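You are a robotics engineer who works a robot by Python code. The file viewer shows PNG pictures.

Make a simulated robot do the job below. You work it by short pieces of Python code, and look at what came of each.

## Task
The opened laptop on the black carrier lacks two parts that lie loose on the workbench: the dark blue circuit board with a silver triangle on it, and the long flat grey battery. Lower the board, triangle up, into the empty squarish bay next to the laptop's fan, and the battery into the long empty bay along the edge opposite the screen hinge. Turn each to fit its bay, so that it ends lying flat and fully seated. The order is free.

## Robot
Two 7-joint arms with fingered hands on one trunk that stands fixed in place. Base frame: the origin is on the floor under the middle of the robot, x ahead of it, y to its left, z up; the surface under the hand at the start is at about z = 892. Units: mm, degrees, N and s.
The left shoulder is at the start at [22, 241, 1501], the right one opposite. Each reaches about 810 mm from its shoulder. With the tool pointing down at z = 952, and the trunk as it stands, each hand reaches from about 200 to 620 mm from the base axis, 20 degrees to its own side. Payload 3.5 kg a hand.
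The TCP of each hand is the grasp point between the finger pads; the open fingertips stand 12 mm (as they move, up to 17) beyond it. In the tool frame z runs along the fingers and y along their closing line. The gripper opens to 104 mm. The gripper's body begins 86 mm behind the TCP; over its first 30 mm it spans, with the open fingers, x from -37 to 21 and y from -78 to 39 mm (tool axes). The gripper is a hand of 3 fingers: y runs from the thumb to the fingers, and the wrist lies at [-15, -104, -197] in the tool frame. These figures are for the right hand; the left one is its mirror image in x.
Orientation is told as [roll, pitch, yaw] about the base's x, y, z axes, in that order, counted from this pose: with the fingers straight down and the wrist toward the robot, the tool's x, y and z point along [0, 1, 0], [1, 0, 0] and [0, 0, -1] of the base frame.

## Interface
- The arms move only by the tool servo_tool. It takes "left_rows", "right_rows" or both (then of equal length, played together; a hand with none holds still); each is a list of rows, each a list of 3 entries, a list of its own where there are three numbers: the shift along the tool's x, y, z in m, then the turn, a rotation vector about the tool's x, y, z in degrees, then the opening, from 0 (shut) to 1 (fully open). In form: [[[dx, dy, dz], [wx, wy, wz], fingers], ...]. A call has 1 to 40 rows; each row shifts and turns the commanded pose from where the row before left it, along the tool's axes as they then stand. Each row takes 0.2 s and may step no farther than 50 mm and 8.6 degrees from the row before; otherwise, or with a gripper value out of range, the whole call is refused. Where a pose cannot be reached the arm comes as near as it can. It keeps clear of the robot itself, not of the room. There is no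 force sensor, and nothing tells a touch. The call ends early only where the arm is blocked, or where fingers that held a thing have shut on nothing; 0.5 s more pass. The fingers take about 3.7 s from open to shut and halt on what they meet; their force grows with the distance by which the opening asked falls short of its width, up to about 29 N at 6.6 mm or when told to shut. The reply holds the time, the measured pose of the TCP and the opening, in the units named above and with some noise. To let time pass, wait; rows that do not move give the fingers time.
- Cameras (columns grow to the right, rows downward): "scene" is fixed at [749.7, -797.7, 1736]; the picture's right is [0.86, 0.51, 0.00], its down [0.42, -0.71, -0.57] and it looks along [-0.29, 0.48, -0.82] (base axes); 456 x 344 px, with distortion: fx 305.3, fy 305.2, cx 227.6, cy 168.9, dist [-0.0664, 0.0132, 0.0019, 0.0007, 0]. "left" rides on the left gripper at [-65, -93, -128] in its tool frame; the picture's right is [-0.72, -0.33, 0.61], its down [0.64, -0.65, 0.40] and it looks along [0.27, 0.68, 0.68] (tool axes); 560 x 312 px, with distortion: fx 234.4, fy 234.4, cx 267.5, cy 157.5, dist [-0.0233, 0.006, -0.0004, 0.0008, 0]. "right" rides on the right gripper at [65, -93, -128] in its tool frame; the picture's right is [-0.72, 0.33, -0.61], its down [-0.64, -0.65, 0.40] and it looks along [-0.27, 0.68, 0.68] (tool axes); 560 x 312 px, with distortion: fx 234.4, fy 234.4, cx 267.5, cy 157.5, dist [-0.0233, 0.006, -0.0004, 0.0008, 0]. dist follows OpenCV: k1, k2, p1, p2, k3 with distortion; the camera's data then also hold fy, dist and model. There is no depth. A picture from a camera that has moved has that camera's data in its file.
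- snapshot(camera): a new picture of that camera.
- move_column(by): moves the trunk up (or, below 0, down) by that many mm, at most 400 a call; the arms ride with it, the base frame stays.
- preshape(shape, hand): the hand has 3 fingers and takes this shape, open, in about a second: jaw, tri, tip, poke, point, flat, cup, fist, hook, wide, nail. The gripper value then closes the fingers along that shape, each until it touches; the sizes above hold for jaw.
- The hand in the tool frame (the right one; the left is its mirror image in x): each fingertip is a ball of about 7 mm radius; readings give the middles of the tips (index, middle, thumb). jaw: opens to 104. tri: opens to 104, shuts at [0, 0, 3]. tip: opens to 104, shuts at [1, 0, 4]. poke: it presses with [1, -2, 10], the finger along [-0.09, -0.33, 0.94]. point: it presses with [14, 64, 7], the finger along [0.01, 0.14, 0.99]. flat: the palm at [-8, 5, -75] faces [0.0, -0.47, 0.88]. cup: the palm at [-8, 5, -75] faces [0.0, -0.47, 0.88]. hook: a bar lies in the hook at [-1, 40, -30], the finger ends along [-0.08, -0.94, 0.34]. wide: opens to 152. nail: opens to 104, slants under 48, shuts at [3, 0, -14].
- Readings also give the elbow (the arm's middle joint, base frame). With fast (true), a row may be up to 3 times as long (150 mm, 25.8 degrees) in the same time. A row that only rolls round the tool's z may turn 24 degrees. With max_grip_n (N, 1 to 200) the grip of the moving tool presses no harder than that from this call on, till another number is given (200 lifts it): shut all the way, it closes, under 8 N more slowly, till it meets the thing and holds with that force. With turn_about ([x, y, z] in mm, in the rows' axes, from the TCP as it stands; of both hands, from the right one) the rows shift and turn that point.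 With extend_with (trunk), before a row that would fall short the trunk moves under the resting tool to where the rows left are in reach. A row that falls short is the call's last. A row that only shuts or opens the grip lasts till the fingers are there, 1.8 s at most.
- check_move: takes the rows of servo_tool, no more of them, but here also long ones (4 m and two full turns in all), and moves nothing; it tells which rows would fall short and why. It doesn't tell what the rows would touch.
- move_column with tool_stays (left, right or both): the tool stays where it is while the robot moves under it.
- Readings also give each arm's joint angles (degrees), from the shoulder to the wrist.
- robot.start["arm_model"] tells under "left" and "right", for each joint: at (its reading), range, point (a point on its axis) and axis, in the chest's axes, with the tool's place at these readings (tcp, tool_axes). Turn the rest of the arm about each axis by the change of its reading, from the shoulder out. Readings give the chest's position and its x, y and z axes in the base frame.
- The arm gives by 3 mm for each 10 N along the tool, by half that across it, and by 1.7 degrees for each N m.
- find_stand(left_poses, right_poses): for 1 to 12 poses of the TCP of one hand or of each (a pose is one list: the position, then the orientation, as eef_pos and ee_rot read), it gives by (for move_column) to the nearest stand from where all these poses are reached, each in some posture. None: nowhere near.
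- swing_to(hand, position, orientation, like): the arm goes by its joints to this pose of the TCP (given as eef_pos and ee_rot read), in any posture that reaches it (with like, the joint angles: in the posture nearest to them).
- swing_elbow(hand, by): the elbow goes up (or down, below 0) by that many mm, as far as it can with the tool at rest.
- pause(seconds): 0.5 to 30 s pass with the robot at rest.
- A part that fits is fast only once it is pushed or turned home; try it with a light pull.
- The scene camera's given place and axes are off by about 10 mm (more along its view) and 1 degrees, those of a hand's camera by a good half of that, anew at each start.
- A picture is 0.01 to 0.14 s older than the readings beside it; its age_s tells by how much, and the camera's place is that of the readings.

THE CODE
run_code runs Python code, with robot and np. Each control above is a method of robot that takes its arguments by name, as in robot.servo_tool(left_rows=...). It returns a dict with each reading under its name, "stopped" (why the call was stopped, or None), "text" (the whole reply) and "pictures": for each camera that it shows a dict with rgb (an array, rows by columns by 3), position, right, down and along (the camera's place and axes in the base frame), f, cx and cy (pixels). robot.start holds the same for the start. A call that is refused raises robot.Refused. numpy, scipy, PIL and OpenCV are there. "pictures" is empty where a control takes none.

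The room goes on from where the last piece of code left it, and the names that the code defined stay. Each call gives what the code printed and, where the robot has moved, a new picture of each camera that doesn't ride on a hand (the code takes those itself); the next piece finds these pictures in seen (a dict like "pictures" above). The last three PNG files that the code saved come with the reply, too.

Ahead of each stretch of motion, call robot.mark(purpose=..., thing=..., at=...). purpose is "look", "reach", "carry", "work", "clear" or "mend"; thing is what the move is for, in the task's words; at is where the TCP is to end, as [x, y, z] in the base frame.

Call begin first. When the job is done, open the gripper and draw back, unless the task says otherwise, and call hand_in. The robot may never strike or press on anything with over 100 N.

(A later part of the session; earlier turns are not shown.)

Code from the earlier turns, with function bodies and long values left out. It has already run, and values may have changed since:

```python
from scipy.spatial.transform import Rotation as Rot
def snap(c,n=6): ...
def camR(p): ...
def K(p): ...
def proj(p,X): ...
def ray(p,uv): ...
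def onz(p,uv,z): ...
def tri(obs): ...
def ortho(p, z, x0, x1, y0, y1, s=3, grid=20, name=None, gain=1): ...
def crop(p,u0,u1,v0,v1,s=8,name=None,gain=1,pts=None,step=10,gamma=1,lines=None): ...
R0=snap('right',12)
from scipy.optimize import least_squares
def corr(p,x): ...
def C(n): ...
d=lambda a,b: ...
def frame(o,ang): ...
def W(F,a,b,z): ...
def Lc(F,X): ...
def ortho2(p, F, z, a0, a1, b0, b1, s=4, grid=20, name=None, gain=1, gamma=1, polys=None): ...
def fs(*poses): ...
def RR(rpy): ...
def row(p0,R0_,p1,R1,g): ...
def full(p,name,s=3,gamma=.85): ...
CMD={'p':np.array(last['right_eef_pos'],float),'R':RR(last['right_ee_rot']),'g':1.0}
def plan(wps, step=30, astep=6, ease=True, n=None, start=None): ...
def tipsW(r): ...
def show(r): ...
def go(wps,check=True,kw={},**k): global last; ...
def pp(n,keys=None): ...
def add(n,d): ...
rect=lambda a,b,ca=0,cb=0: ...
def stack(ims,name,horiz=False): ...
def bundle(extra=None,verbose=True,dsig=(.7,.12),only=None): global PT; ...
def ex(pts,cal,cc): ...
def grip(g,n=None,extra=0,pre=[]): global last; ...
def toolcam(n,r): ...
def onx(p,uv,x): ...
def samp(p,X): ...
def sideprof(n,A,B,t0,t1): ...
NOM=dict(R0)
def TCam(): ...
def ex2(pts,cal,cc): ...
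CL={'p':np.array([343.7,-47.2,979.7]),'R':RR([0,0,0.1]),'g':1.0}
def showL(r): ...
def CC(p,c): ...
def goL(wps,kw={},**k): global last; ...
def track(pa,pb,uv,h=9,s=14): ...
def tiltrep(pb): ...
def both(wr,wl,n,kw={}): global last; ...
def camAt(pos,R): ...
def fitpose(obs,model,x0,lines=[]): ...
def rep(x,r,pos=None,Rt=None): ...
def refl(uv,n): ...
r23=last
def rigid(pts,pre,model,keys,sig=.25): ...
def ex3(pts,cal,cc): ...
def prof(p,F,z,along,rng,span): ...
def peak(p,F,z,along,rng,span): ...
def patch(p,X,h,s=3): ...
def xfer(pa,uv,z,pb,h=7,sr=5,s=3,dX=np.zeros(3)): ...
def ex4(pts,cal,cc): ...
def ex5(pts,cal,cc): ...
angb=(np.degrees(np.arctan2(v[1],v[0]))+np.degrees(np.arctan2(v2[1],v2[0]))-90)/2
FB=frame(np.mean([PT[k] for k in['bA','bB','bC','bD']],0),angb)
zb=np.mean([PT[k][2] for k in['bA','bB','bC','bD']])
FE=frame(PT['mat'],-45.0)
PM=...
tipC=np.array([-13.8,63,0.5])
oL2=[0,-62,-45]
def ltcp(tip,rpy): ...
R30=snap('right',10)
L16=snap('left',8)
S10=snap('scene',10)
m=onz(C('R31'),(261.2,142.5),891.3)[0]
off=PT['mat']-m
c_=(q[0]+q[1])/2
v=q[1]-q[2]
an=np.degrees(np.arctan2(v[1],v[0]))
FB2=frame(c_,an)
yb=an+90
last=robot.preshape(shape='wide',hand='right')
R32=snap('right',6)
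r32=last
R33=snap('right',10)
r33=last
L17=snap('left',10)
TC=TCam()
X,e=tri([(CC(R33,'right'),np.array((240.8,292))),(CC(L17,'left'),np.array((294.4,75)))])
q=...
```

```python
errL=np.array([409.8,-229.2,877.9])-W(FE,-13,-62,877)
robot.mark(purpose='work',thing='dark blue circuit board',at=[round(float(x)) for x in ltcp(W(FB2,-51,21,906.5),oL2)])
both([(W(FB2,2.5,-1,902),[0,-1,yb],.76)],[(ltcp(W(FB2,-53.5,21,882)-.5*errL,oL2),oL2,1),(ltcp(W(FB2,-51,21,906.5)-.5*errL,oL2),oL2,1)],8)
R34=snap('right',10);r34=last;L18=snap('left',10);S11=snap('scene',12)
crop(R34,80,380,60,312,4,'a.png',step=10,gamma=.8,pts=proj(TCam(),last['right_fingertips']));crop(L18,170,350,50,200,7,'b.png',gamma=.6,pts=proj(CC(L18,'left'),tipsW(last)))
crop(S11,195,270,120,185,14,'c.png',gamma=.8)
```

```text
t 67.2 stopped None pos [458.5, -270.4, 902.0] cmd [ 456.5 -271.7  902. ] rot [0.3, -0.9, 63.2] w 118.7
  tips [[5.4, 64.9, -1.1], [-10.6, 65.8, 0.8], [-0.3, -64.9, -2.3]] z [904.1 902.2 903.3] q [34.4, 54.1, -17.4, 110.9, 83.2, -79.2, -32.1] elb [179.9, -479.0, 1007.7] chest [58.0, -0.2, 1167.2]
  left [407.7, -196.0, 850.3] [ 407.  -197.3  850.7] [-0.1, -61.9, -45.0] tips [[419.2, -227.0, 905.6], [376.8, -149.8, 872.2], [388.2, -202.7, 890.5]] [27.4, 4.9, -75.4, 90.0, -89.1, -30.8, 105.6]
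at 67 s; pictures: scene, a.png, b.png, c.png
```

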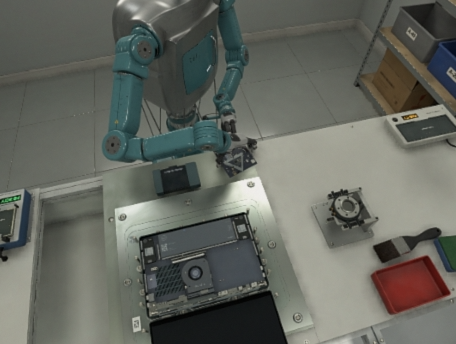

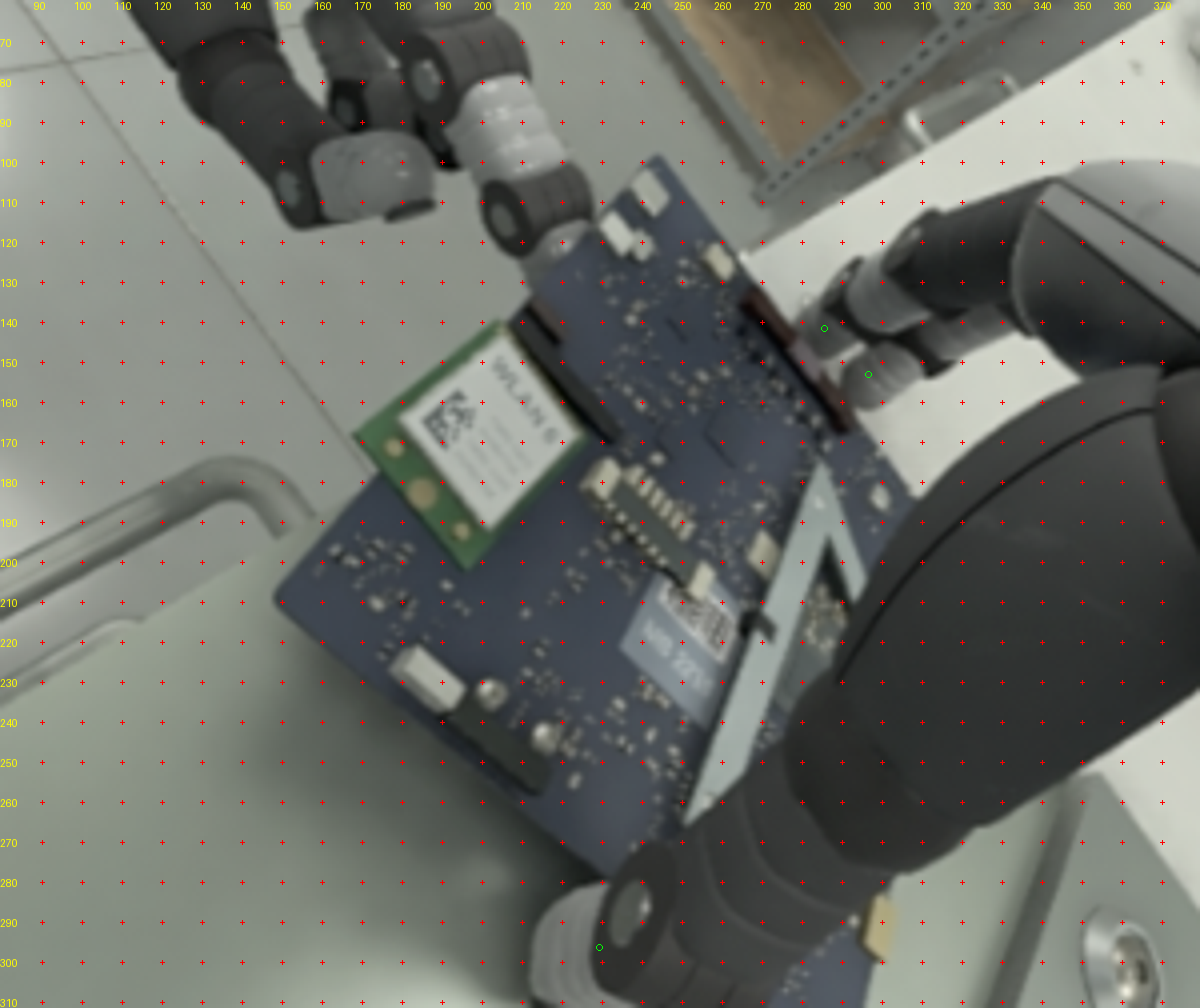

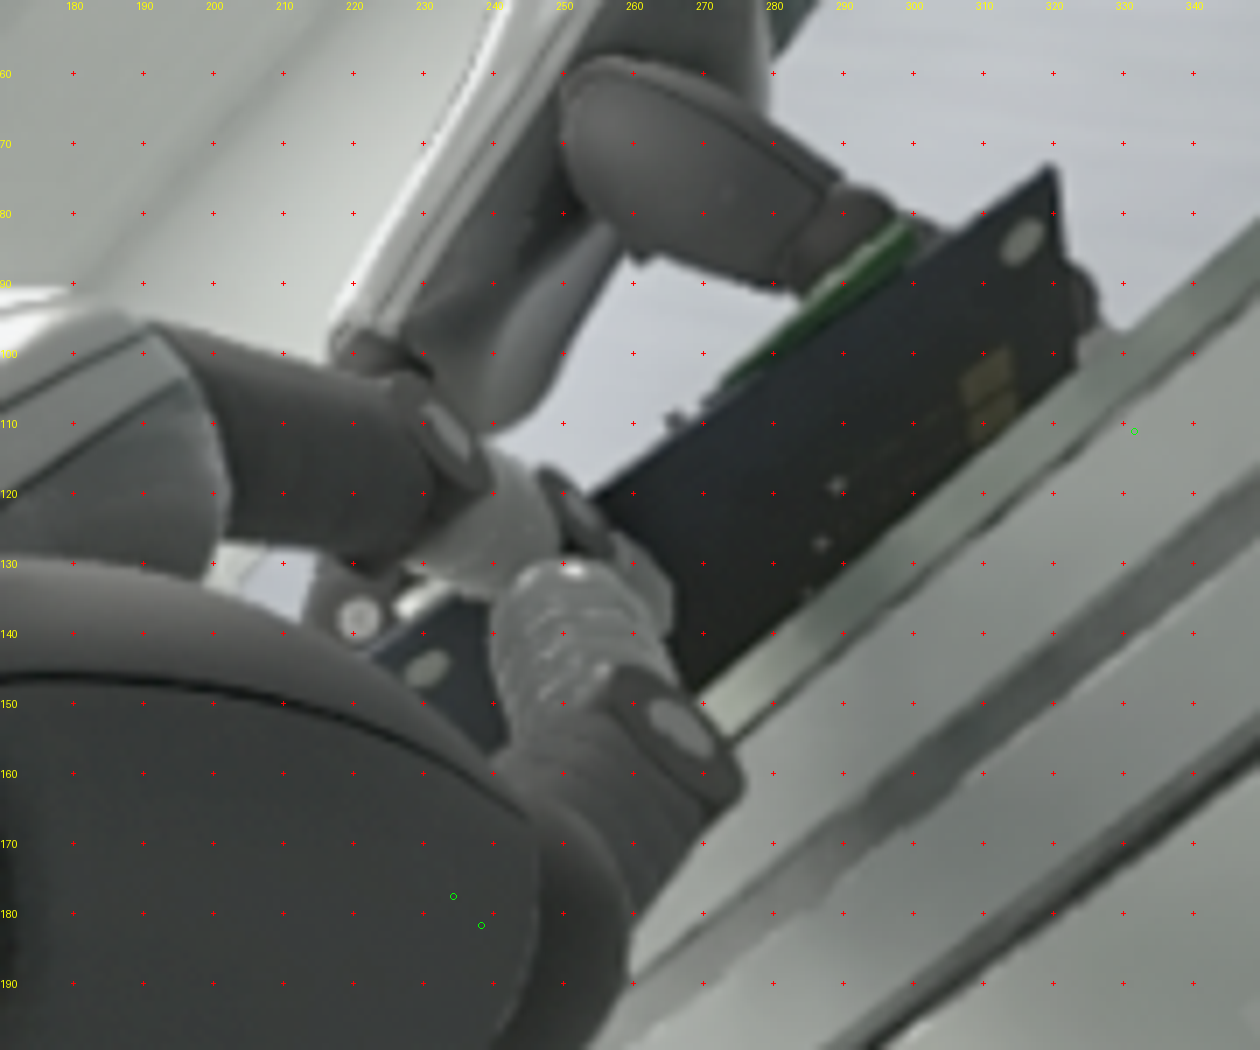

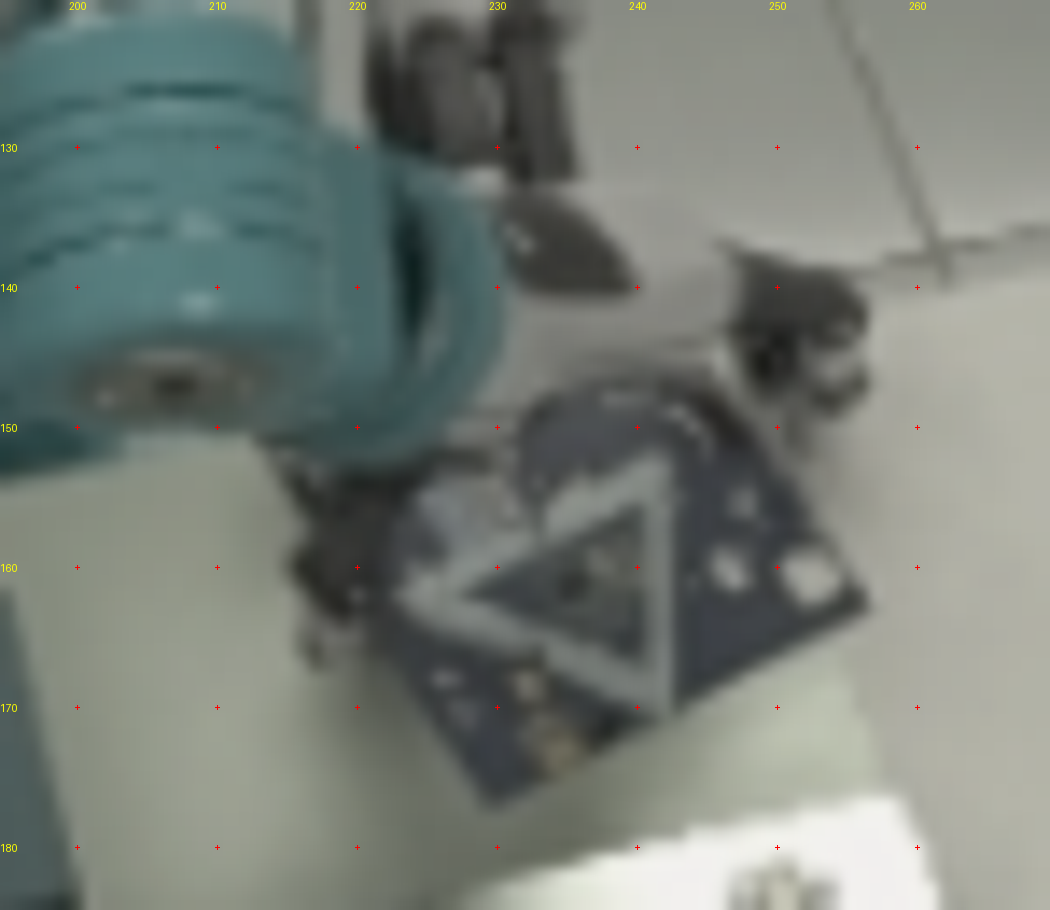

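```python
def handpose(r,p):
    # mean of the readings and of the picture's own reading
    Rt=RR(r['right_ee_rot']);R2_=camR(p).T@camR(NOM);Rm=Rot.from_matrix([Rt,R2_]).mean().as_matrix()
    return (np.array(r['right_eef_pos'])+p['position']-R2_@NOM['position'])/2,Rm
hp,hR=handpose(r34,R34);pc=camAt(hp,hR);print(hp)
x,e=fitpose([(pc,{'bA':(244.1,96.8),'bD':(146.8,208.6),'wl1':(205.5,142),'wl2':(222.7,166.6),'wl3':(201.5,192.4),'wl4':(179,164),'w4':(241.8,107.3)},1),(CC(S11,'scene'),{'bB':(257.0,162.7),'bC':(229.7,177.4),'w1':(252.4,160.6),'w2':(246.5,160.2)},1),(CC(L18,'left'),{'bD':(320,72.2)},.4)],PM,[455,-270,905,0,12,-27])
print(np.round(x,1),e);xP=x;R=Rot.from_euler('xyz',x[3:],degrees=True).as_matrix()
print('tips in board frame',np.round((hp+np.array(r34['right_fingertips'])@hR.T-x[:3])@R,1).tolist())
print([np.round(x[:3]+R@np.array(PM[k]),1) for k in ['bA','bB','bC','bD']]);print('board centre in tool',np.round((x[:3]-hp)@hR,1))
q=onx(TC,[(236.7,287.7)],9.5)[0];dv=np.array(r34['right_fingertips'][2])-q;print(q,np.degrees(np.arctan2(-dv[1],dv[2])))
```

```text
[ 458.87427282 -269.7269541   901.66746412]
[ 454.1 -267.5  897.3    1.6   16.3  -28.4] [-1.3 -2.3 -4.2 -6.7 -1.1  2.5  1.5 -0.5  3.6  2.   3.6  6.1 -1.8 -2.2
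 -0.6  1.1 -0.9  0.8 -0.5  0.8 -0.4  0.8  0.6  2.3]
tips in board frame [[-3.8, 65.1, 3.8], [12.0, 66.6, 6.4], [5.6, -64.3, 9.4]]
[array([ 429.3, -192.1,  915.8]), array([ 531.5, -247.5,  881.8]), array([ 478.9, -342.9,  878.8]), array([ 376.7, -287.5,  912.8])]
board centre in tool [ 5.2 -0.2  4.4]
[  9.5        -65.34254087 -24.28102435] -1.1533720483725458
at 67 s; pictures: none, as the robot has not moved
```

```python
SS=CC(S11,'scene')
x,e=fitpose([(pc,{'bA':(244.1,96.8),'bD':(146.8,208.6)},1),(SS,{'bB':(257.0,162.7),'bC':(229.7,177.4),'w1':(252.4,160.6),'w2':(246.5,160.2)},1),(CC(L18,'left'),{'bD':(320,72.2)},.4)],PM,[455,-270,905,0,12,-27])
print(np.round(x,1),e);R=Rot.from_euler('xyz',x[3:],degrees=True).as_matrix()
print([np.round(x[:3]+R@np.array(PM[k]),1) for k in ['bA','bB','bC','bD']])
print(tri([(pc,np.array((146.8,208.6))),(CC(L18,'left'),np.array((320,72.2)))]),onz(SS,[(257.0,162.7),(229.7,177.4)],zb),[W(FB2,*PM[k]) for k in ['bB','bC']])
print(R34['position'],R33['position'],R34['age_s'],r34['time'])
R35=snap('right',10);print(np.abs(R35['rgb'].astype(float)-R34['rgb']).max())
ks=list(PM)
crop(R35,130,330,80,312,5,'a.png',gamma=.8,pts=proj(pc,[x[:3]+R@np.array(PM[k]) for k in ks]),lines=[proj(pc,[x[:3]+R@np.array(PM[k]) for k in ['bA','bB','bC','bD','bA']])])
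h3=handpose(r33,R33);p3=camAt(*h3)
crop(R33,110,330,100,312,5,'b.png',gamma=.8,pts=proj(p3,[W(FB2,*PM[k])+[0,0,zb] for k in ks]),lines=[proj(p3,[W(FB2,*PM[k])+[0,0,zb] for k in ['bA','bB','bC','bD','bA']])])
```

```text
[ 4.561e+02 -2.721e+02  9.071e+02 -5.000e-01  1.050e+01 -2.820e+01] [-0.1 -0.1  0.2  0.  -0.2  0.1 -0.7 -0.3 -0.3 -0.2 -0.3 -0.1  0.1  0.5]
[array([ 429.3, -195.9,  917.6]), array([ 534.2, -252.1,  895.5]), array([ 482.9, -348.3,  896.5]), array([ 378. , -292.1,  918.6])]
(array([ 377.68133687, -292.42749362,  919.6924551 ]), [array([-0.1,  0. ]), array([-0.,  0.])]) [[ 534.11456848 -250.05837451  893.39760847]
 [ 484.41798189 -346.43483183  893.39760847]] [array([ 533.39707652, -248.47830795,    0.        ]), array([ 484.03884189, -345.66248709,    0.        ])]
[ 358.9 -324.9 1028.1] [ 357.9 -323.4 1037.7] 0.055 67.2
8.0
at 67 s; pictures: a.png, b.png
```

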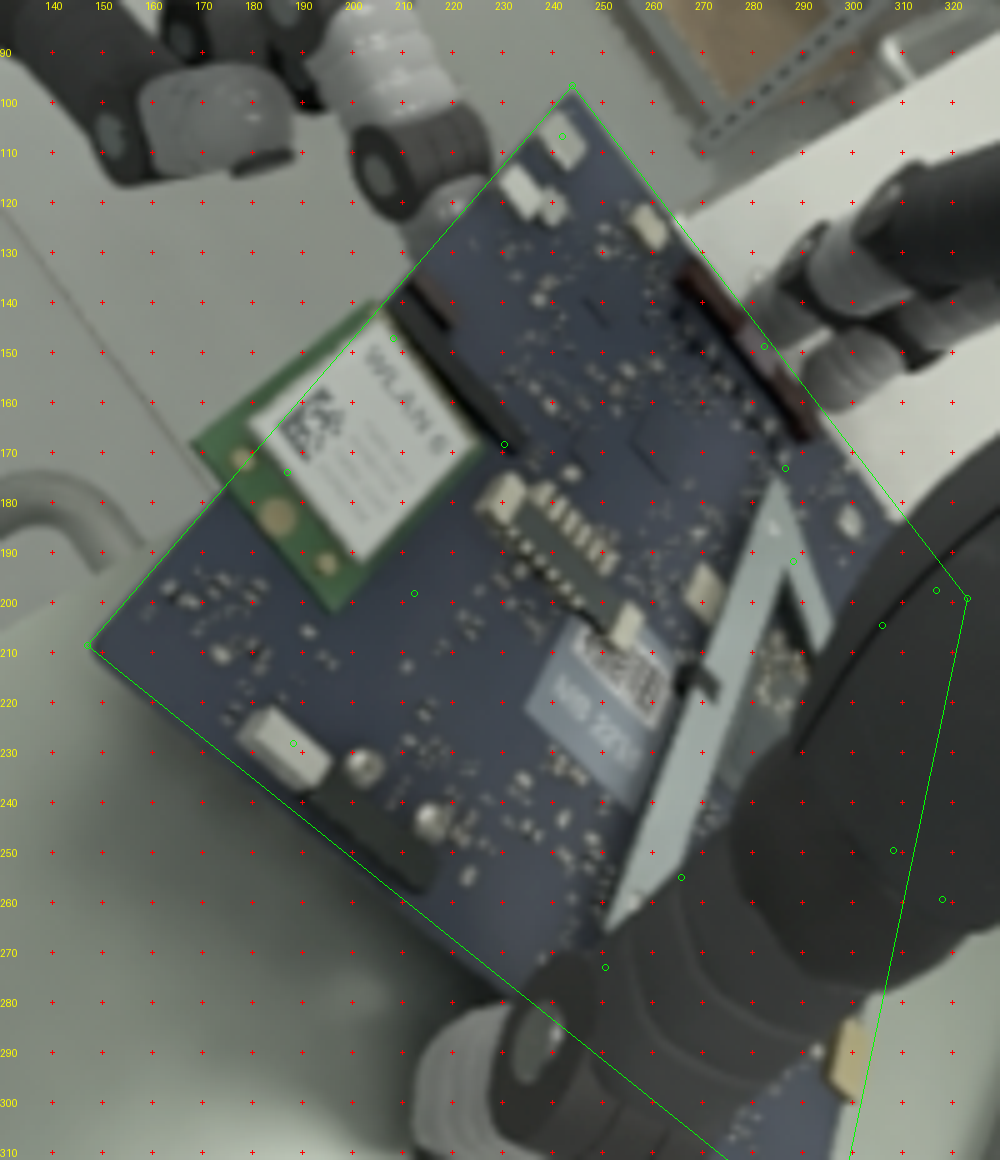

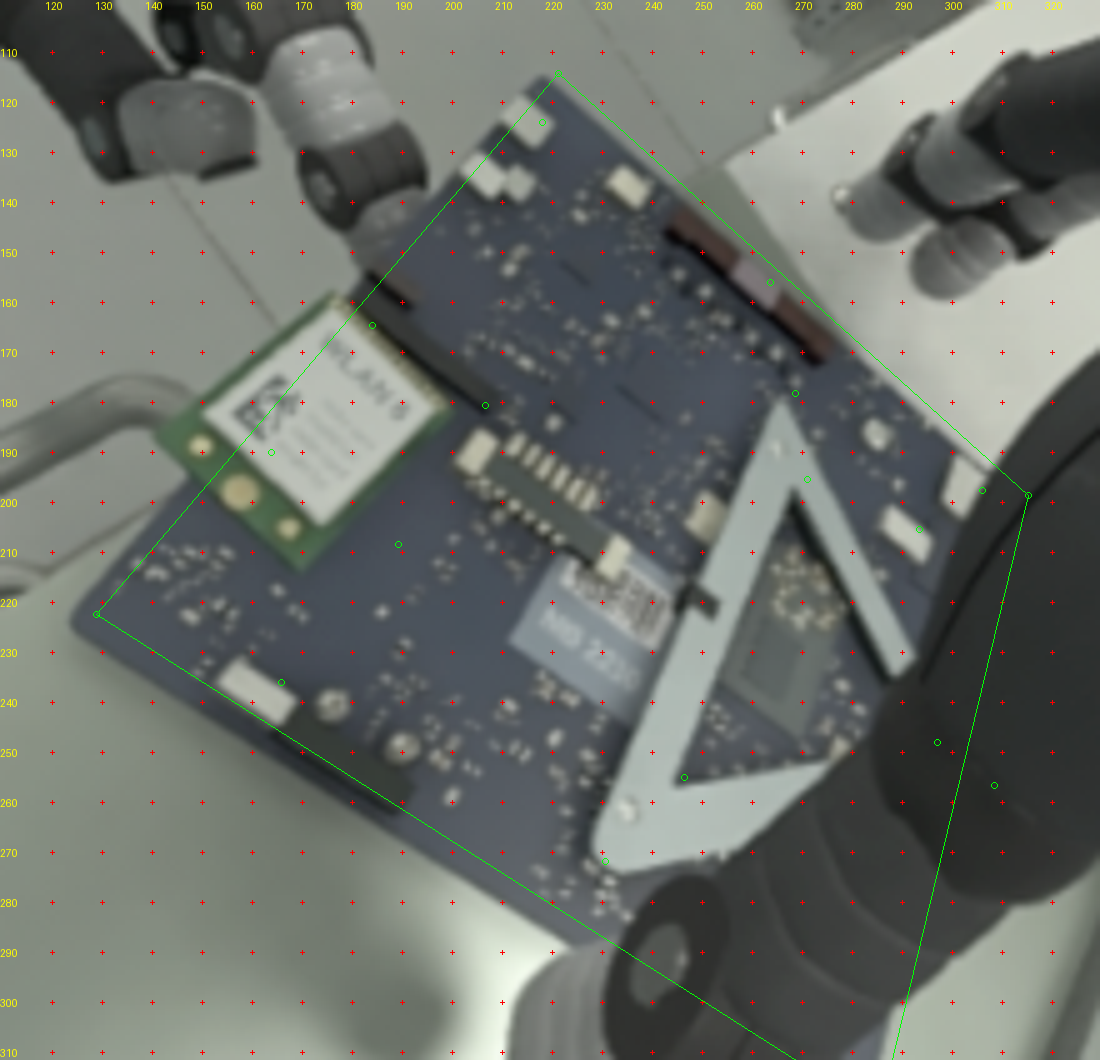

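```python
def inframe(p,x):
    R=Rot.from_euler('xyz',x[3:],degrees=True).as_matrix();q=dict(p);q['position']=(p['position']-x[:3])@R
    for k in['right','down','along']:q[k]=np.array(p[k])@R
    return q
def flatfit(p,dd,x0):
    def f(y):
        R=Rot.from_euler('z',y[3],degrees=True).as_matrix();return np.concatenate([proj(p,y[:3]+R@np.array(PM[k]))[0]-uv for k,uv in dd.items()])
    s=least_squares(f,[*x0[:3],x0[5]]);print(np.round(s.x,1),np.round(s.fun,1));return np.r_[s.x[:3],0,0,s.x[3]]
xP=x
x30=flatfit(C('R30'),{'bA':(242.2,128.8),'bD':(167.2,240.6),'w3':(202.3,252.2),'w4':(240.5,139.2),'t1':(289.3,190.5)},[467,-286,893,0,0,-24])
x33=flatfit(p3,{'bA':(217.7,114),'bD':(122.5,224.2),'w3':(160.7,237.3),'w4':(214.8,123.8),'t1':(266,178),'lil':(260.5,156)},[455,-270,893,0,0,-27])
F0=frame([0,0],0)
stack([ortho2(inframe(p_,x_),F0,3.3,-75,-10,-60,15,8,10,gain=1.3,polys=[rect(60.55,54.5)]) for p_,x_ in [(C('R30'),x30),(p3,x33),(pc|{'rgb':R35['rgb']},xP)] for p_ in [p_ if p_ is not p3 else p3|{'rgb':R33['rgb']}]],'a.png',True)
stack([crop(R30,180,260,160,245,9,gamma=.7),crop(R33,130,220,140,225,9,gamma=.7)],'b.png',True)
stack([crop(L17,250,305,75,125,14,gamma=.5),crop(L18,255,325,65,125,12,gamma=.5)],'c.png',True)
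```

```text
[ 467.5 -287.5  894.5  -24. ] [-0.   0.   0.3 -0.1 -0.2  0.2  0.1 -0.3 -0.1  0.1]
[ 452.  -270.4  893.2  -26.7] [ 0.  -0.1  0.2 -0.2 -0.1  0.2 -0.3 -0.1 -0.3  0.3  0.4 -0.1]
at 67 s; pictures: a.png, b.png, c.png
```

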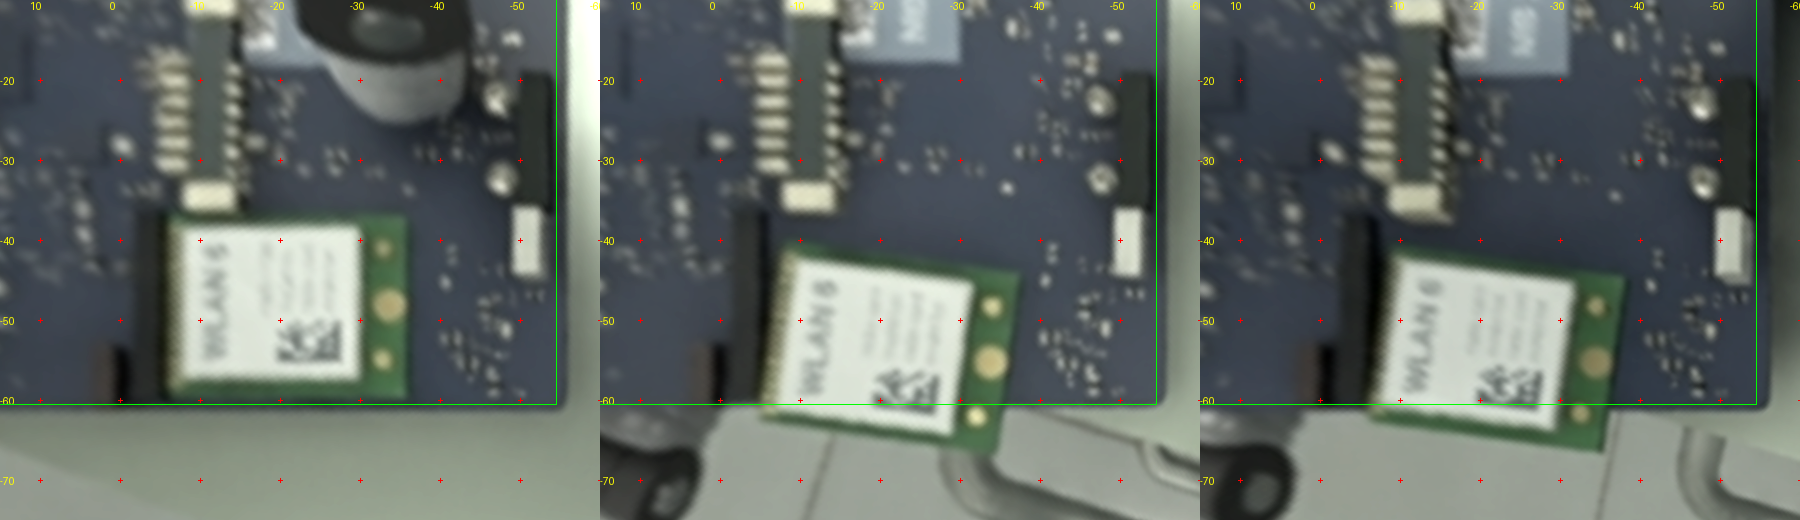

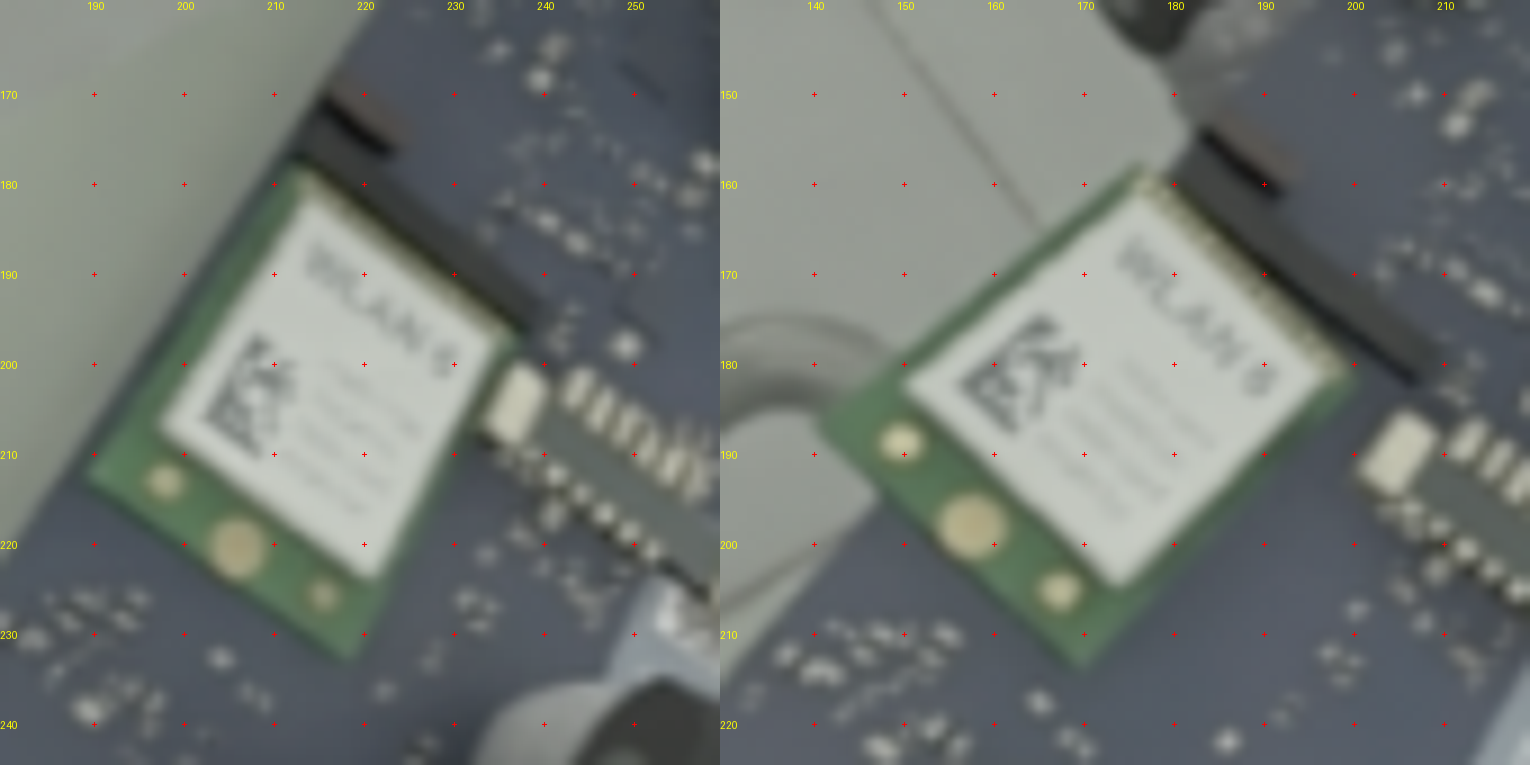

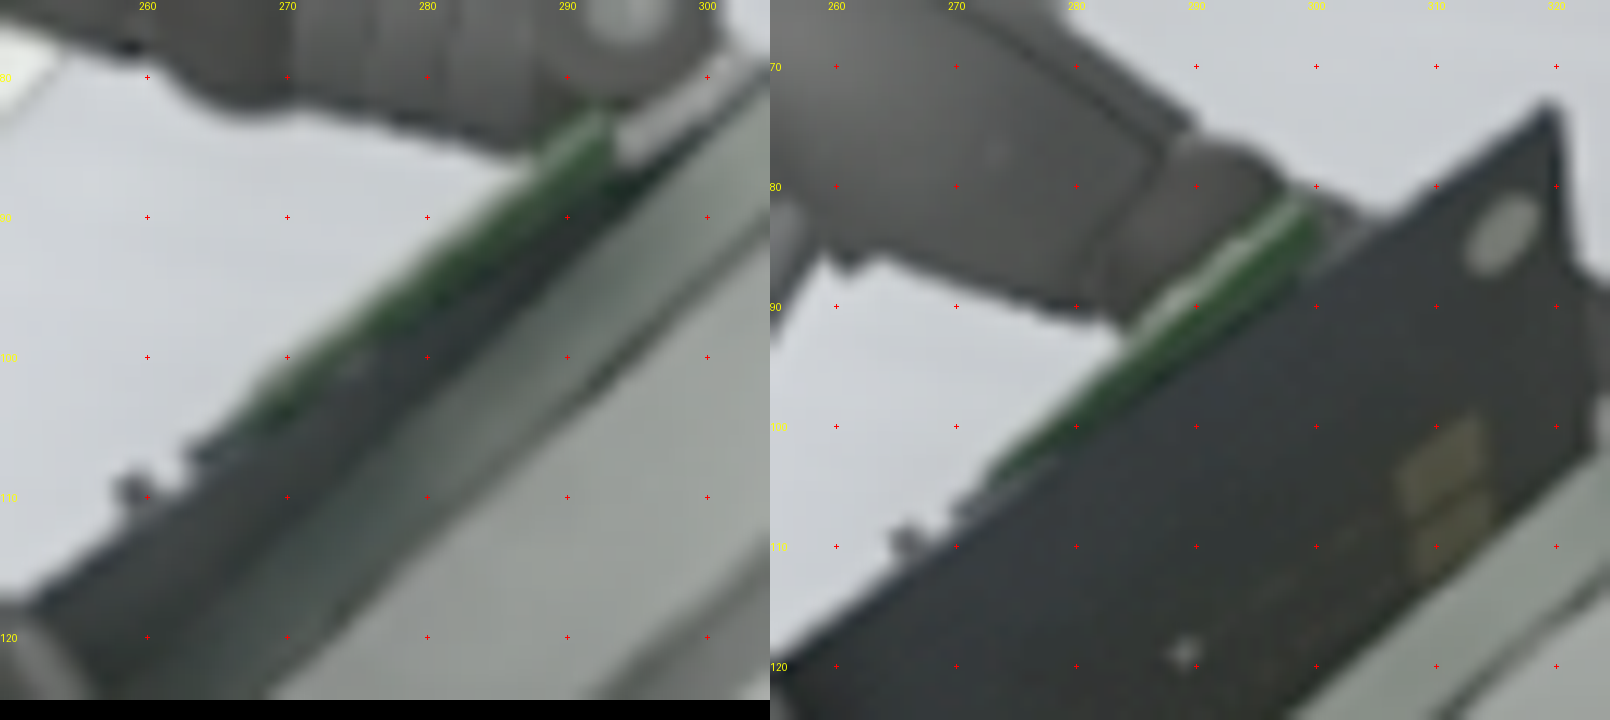

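```python
x00=np.r_[FB[0],zb,0,0,angb]
V={'R33':inframe(p3|{'rgb':R33['rgb']},x33),'R30':inframe(C('R30'),x30),'R2':inframe(C('R2'),x00),'R1':inframe(C('R1'),x00),'L0':inframe(C('L0'),x00),'L1':inframe(C('L1'),x00)}
feat={'c1':((176,240.5),2.5),'c2':((190,249),2.5),'c3':((284.7,186),2.5),'w5':((235.3,137),2.5),'w3':((160.7,237.3),3.3),'w4':((214.8,123.8),2.5),'w6':((206.5,134.3),2.5),'cn1':((205,190),3),'cn2':((231.8,210.7),3),'lb':((212,227.3),0.2),'tc1':((266,181),4.6),'ic3':((245,256),4.6)}
for k,(uv,z) in feat.items():
    for it in range(2):
        ob=[(V['R33'],np.array(uv))];nm=[]
        for n in V:
            if n=='R33': continue
            u,c,dx=xfer(V['R33'],uv,z,V[n],h=6,sr=3)
            if c>.75 and 3<u[0]<556 and 3<u[1]<308 and np.abs(dx).max()<2.8: ob.append((V[n],u));nm.append(n)
        if len(ob)<2: break
        X,e=tri(ob);z=X[2]
    print(k,np.round(X,1),nm,np.abs(e).max())
    if len(nm)>=2 and np.abs(e).max()<1.2: PM[k]=tuple(X)
def boardobs(p,x,keys,thr=.75,h=6,sr=4):
    q=inframe(p,x);o={}
    for k in keys:
        if k not in PM: continue
        uv0=proj(V['R33'],PM[k])[0];u,c,dx=xfer(V['R33'],uv0,PM[k][2],q,h=h,sr=sr)
        if c>thr and np.abs(dx).max()<sr-.3: o[k]=u
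    return o
o=boardobs(pc|{'rgb':R35['rgb']},xP,feat);o.update({'bA':(244.1,96.8),'bD':(146.8,208.6)});print(list(o))
def full_fit(y):
    x=y[:6];R=Rot.from_euler('xyz',x[3:],degrees=True).as_matrix();p=camAt(hp+y[6:9],hR);X=lambda k:x[:3]+R@np.array(PM[k])
    e=[(proj(p,X(k))[0]-uv)/.4 for k,uv in o.items()]+[(proj(SS,X(k))[0]-uv)/.35 for k,uv in {'bB':(257.0,162.7),'bC':(229.7,177.4),'w1':(252.4,160.6),'w2':(246.5,160.2)}.items()]
    e+=[y[6:9]/1.0,[(X('bB')[2]-zb)/.7,(X('bC')[2]-zb)/.7],(proj(CC(L18,'left'),X('bD'))[0]-(320,72.2))/1.5]
    return np.concatenate(e)
s=least_squares(full_fit,np.r_[xP,0,0,0]);xP=s.x[:6];hp2=hp+s.x[6:];print(np.round(s.x,2),np.round(s.fun,1))
R=Rot.from_euler('xyz',xP[3:],degrees=True).as_matrix()
print('tips in board frame',np.round((hp2+np.array(r34['right_fingertips'])@hR.T-xP[:3])@R,1).tolist(),'TCP',np.round((hp2-xP[:3])@R,1))
x,e=fitpose([(pc,o,1)],PM,xP);R=Rot.from_euler('xyz',x[3:],degrees=True).as_matrix();print(np.round(x,1),'cam only tips',np.round((hp+np.array(r34['right_fingertips'])@hR.T-x[:3])@R,1).tolist())
```

```text
c1 [-32.2 -47.6   2.8] ['R30', 'R1', 'L0'] 0.2
c2 [-22.4 -47.3   2.8] ['R1', 'L0'] 0.4
c3 [23.6 40.4  2.3] ['R2', 'R1', 'L0', 'L1'] 0.2
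w5 [-37.7  45.4   2.3] ['R30', 'R2', 'R1', 'L0', 'L1'] 0.2
w3 [-40.5 -50.5   3. ] ['R30', 'R1'] 0.3
w4 [-57.2  40.7   3. ] ['R30', 'R2', 'R1', 'L0', 'L1'] 0.2
w6 [-57.   27.3   2.5] ['R30', 'R1'] 0.2
cn1 [-57.   27.3   2.5] [] 0.2
cn2 [ -9.6 -10.1   1.2] ['R30', 'R2', 'R1', 'L0'] 0.2
lb [-16.5 -27.8  -0.1] ['R2', 'R1', 'L0'] 0.2
tc1 [ 4.1 28.6  4.2] ['R30', 'R2', 'R1', 'L0', 'L1'] 1.1
ic3 [ 12.2 -32.5   4.2] ['R2', 'R1', 'L0'] 0.3
['c1', 'c2', 'c3', 'w5', 'w3', 'w4', 'w6', 'cn2', 'lb', 'tc1', 'bA', 'bD']
[ 4.5643e+02 -2.7106e+02  9.0563e+02 -3.4000e-01  1.1470e+01 -2.8080e+01
  2.8000e-01  7.0000e-01  2.0000e-01] [-0.4  0.   0.5 -0.2  0.3  0.7  0.5 -0.2 -0.1 -0.1  0.7 -0.3 -0.2 -0.6
 -1.  -0.4 -0.3 -0.  -0.1 -0.4 -0.7  0.3  0.6  0.7 -0.1  0.7 -1.2 -0.3
 -0.3 -0.2 -0.1  0.2  0.3  0.7  0.2 -0.2  0.7 -0.1  1.6]
tips in board frame [[-5.0, 67.8, -2.3], [11.0, 69.1, -1.0], [3.7, -61.8, -2.1]] TCP [ 2.2  3.1 -3.4]
[ 4.561e+02 -2.719e+02  9.056e+02 -5.000e-01  1.140e+01 -2.810e+01] cam only tips [[-5.1, 68.0, -2.3], [11.0, 69.3, -1.1], [3.8, -61.7, -2.4]]
at 67 s; pictures: none, as the robot has not moved
```

```python
RP=Rot.from_euler('xyz',xP[3:],degrees=True).as_matrix()
Rh=Rot.from_euler('xyz',[0,6,xP[5]],degrees=True).as_matrix()@RR([0,-1.2,90])
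tgt=xP[:3]+RP@np.array([2.2,-0.3,-3.3]);dp=tgt-hp2;print(dp)
robot.mark(purpose='reach',thing='dark blue circuit board',at=[round(float(v)) for v in tgt])
rows,end=plan([(CMD['p']+dp,Rh,.76)],n=3);CMD.update(end)
grip(.665,7,pre=rows)
R36=snap('right',10);r36=last;L19=snap('left',8);S12=snap('scene',10)
def inhand(img,xprev,corners=None):
    # board pose in the tool frame, from the hand camera
    p=TCam()|{'rgb':img['rgb']};x=xprev
    for it in range(2):
        o=boardobs(p,x,feat,sr=6 if it==0 else 3,thr=.7)
        if corners:o.update(corners)
        x,e=fitpose([(p,o,1)],PM,x)
    return x,len(o),np.abs(e).max()
def totool(x,pos,Rt): return np.r_[(x[:3]-pos)@Rt,Rot.from_matrix(Rt.T@Rot.from_euler('xyz',x[3:],degrees=True).as_matrix()).as_euler('xyz',degrees=True)]
def tipsB(x,r): return np.round((np.array(r['right_fingertips'])-x[:3])@Rot.from_euler('xyz',x[3:],degrees=True).as_matrix(),1).tolist()
xT,n_,e=inhand(R36,totool(xP,tgt,Rh));print(np.round(xT,1),n_,e,tipsB(xT,last))
crop(R36,100,380,60,312,4,'a.png',step=10,gamma=.8,pts=proj(TCam(),last['right_fingertips']));crop(L19,170,350,50,200,6,'b.png',gamma=.6)
```

```text
[-1.54765383 -3.02530697  0.10085906]
t 69.1 stopped None pos [455.8, -273.2, 902.4] cmd [ 455.  -274.7  902.1] rot [5.7, -1.3, 62.0] w 106.0
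  tips [[6.1, 62.2, 2.0], [-10.9, 61.4, 2.8], [-0.1, -60.3, 1.2]] z [902.4 899.9 899.8] q [35.8, 53.4, -17.5, 106.8, 87.1, -81.7, -31.5] elb [186.6, -479.5, 1008.2] chest [57.9, -0.2, 1167.2]
[ 5.000e-01 -1.000e-01 -1.800e+00  1.785e+02 -4.900e+00 -1.798e+02] 10 0.4 [[-5.5, 62.3, -2.7], [11.5, 61.6, -2.1], [1.1, -60.1, -4.4]]
at 69 s; pictures: scene, a.png, b.png
```

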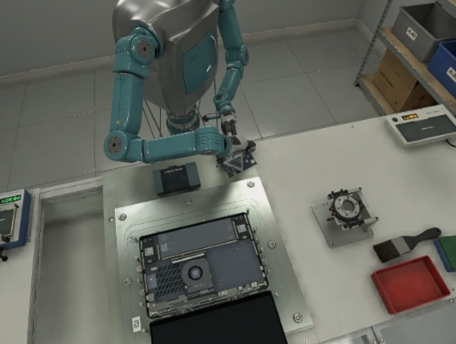

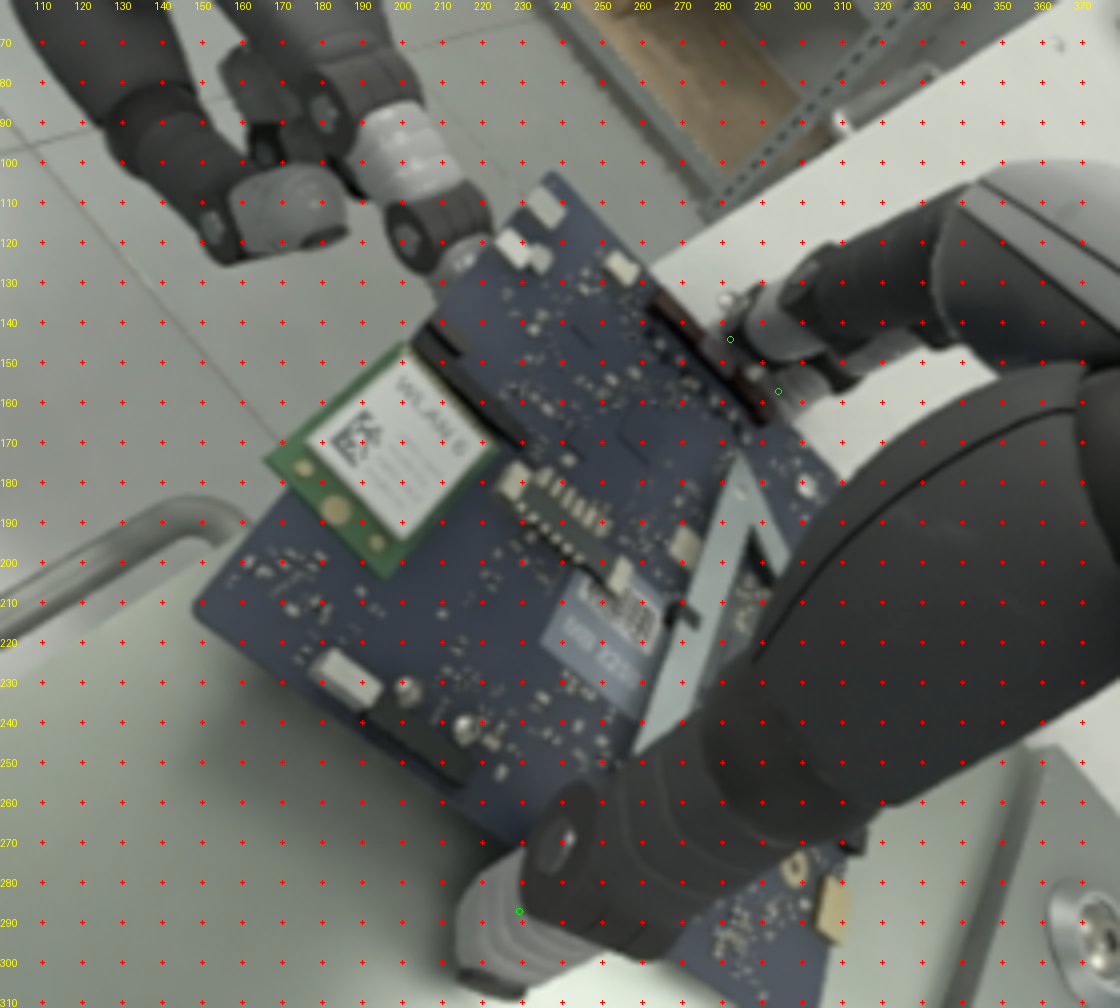

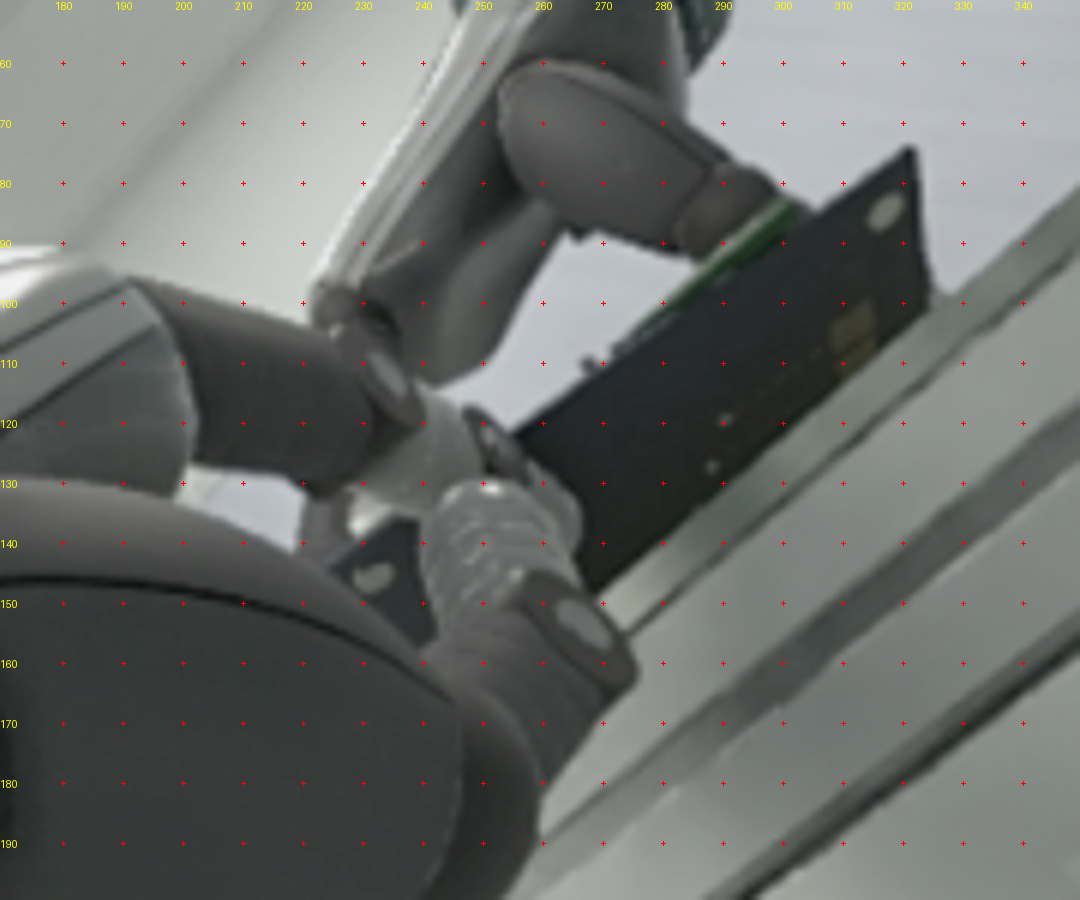

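```python
def toworld(x,pos,Rt): return pos+Rt@x[:3],Rt@Rot.from_euler('xyz',x[3:],degrees=True).as_matrix()
hp,hR=handpose(r36,R36);hp=(hp+tgt)/2;bp,bR=toworld(xT,hp,hR);print(bp,Rot.from_matrix(bR).as_euler('xyz',degrees=True))
B=lambda a,b,z: bp+bR@np.array([a,b,z],float)
print('left tip now',np.round((CL['p']+CL['R']@tipC-bp)@bR,1))
robot.mark(purpose='mend',thing='WLAN card on the circuit board',at=[round(float(v)) for v in ltcp(B(-67,-27.5,3),oL2)])
goL([(ltcp(B(-74,10,-11),oL2),oL2,1),(ltcp(B(-78,-27.5,3),oL2),oL2,1)],n=5)
R37=snap('right',10);r37=last;L20=snap('left',10)
xT1,n_,e=inhand(R37,xT);print(last['time'],last['right_gripper_width'],np.round(xT1,1),n_,e,tipsB(xT1,r36))
crop(R37,80,380,60,312,4,'a.png',step=10,gamma=.8);crop(L20,190,330,70,190,8,'b.png',gamma=.6)
```

```text
[ 456.86490032 -272.48021018  903.9097997 ] [ -0.12980731  10.57888786 -28.01625193]
left tip now [-54.2  21.   -7.9]
  left [366.6, -230.1, 867.7] [ 365.3 -230.   865.8] [-0.1, -62.1, -45.1] tips [[378.2, -260.2, 924.3], [335.7, -183.8, 889.4], [347.0, -236.7, 907.9]] [22.4, -0.4, -76.8, 91.4, -86.6, -32.5, 95.4]
Traceback (most recent call last):
  File "code72", line 9, in <module>
    xT1,n_,e=inhand(R37,xT);print(last['time'],last['right_gripper_width'],np.round(xT1,1),n_,e,tipsB(xT1,r36))
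             ~~~~~~^^^^^^^^
  File "code71", line 15, in inhand
    x,e=fitpose([(p,o,1)],PM,x)
        ~~~~~~~^^^^^^^^^^^^^^^^
  File "code44", line 9, in fitpose
    s=least_squares(f,x0);return s.x,np.round(s.fun,1)
  File "code44", line 8, in f
    return np.concatenate(e)
           ~~~~~~~~~~~~~~^^^
ValueError: need at least one array to concatenate
at 71 s; pictures: scene
```

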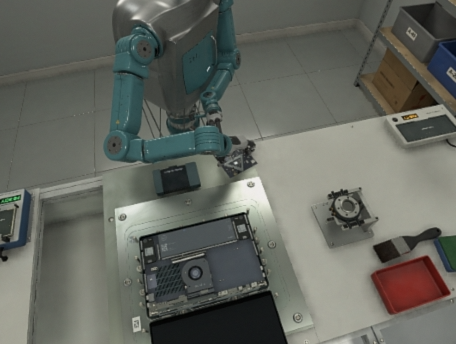

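```python
show(last)
R38=snap('right',8);L21=snap('left',8)
crop(R38,80,380,60,312,4,'a.png',step=10,gamma=.8);crop(L21,150,350,60,220,6,'b.png',gamma=.6);S13=snap('scene',10);crop(S13,195,270,120,185,12,'c.png',gamma=.8)
```

```text
t 70.6 stopped None pos [456.9, -272.2, 904.0] cmd [ 455.  -274.7  902.1] rot [5.6, -1.4, 62.0] w 97.4
  tips [[5.7, 55.6, 4.4], [-10.1, 56.4, 3.7], [-0.2, -56.2, 3.3]] z [901.5 900.7 899.3] q [35.9, 53.4, -17.4, 106.9, 87.2, -81.7, -31.5] elb [186.6, -479.5, 1008.2] chest [57.7, 0.1, 1167.2]
at 71 s; pictures: a.png, b.png, c.png
```

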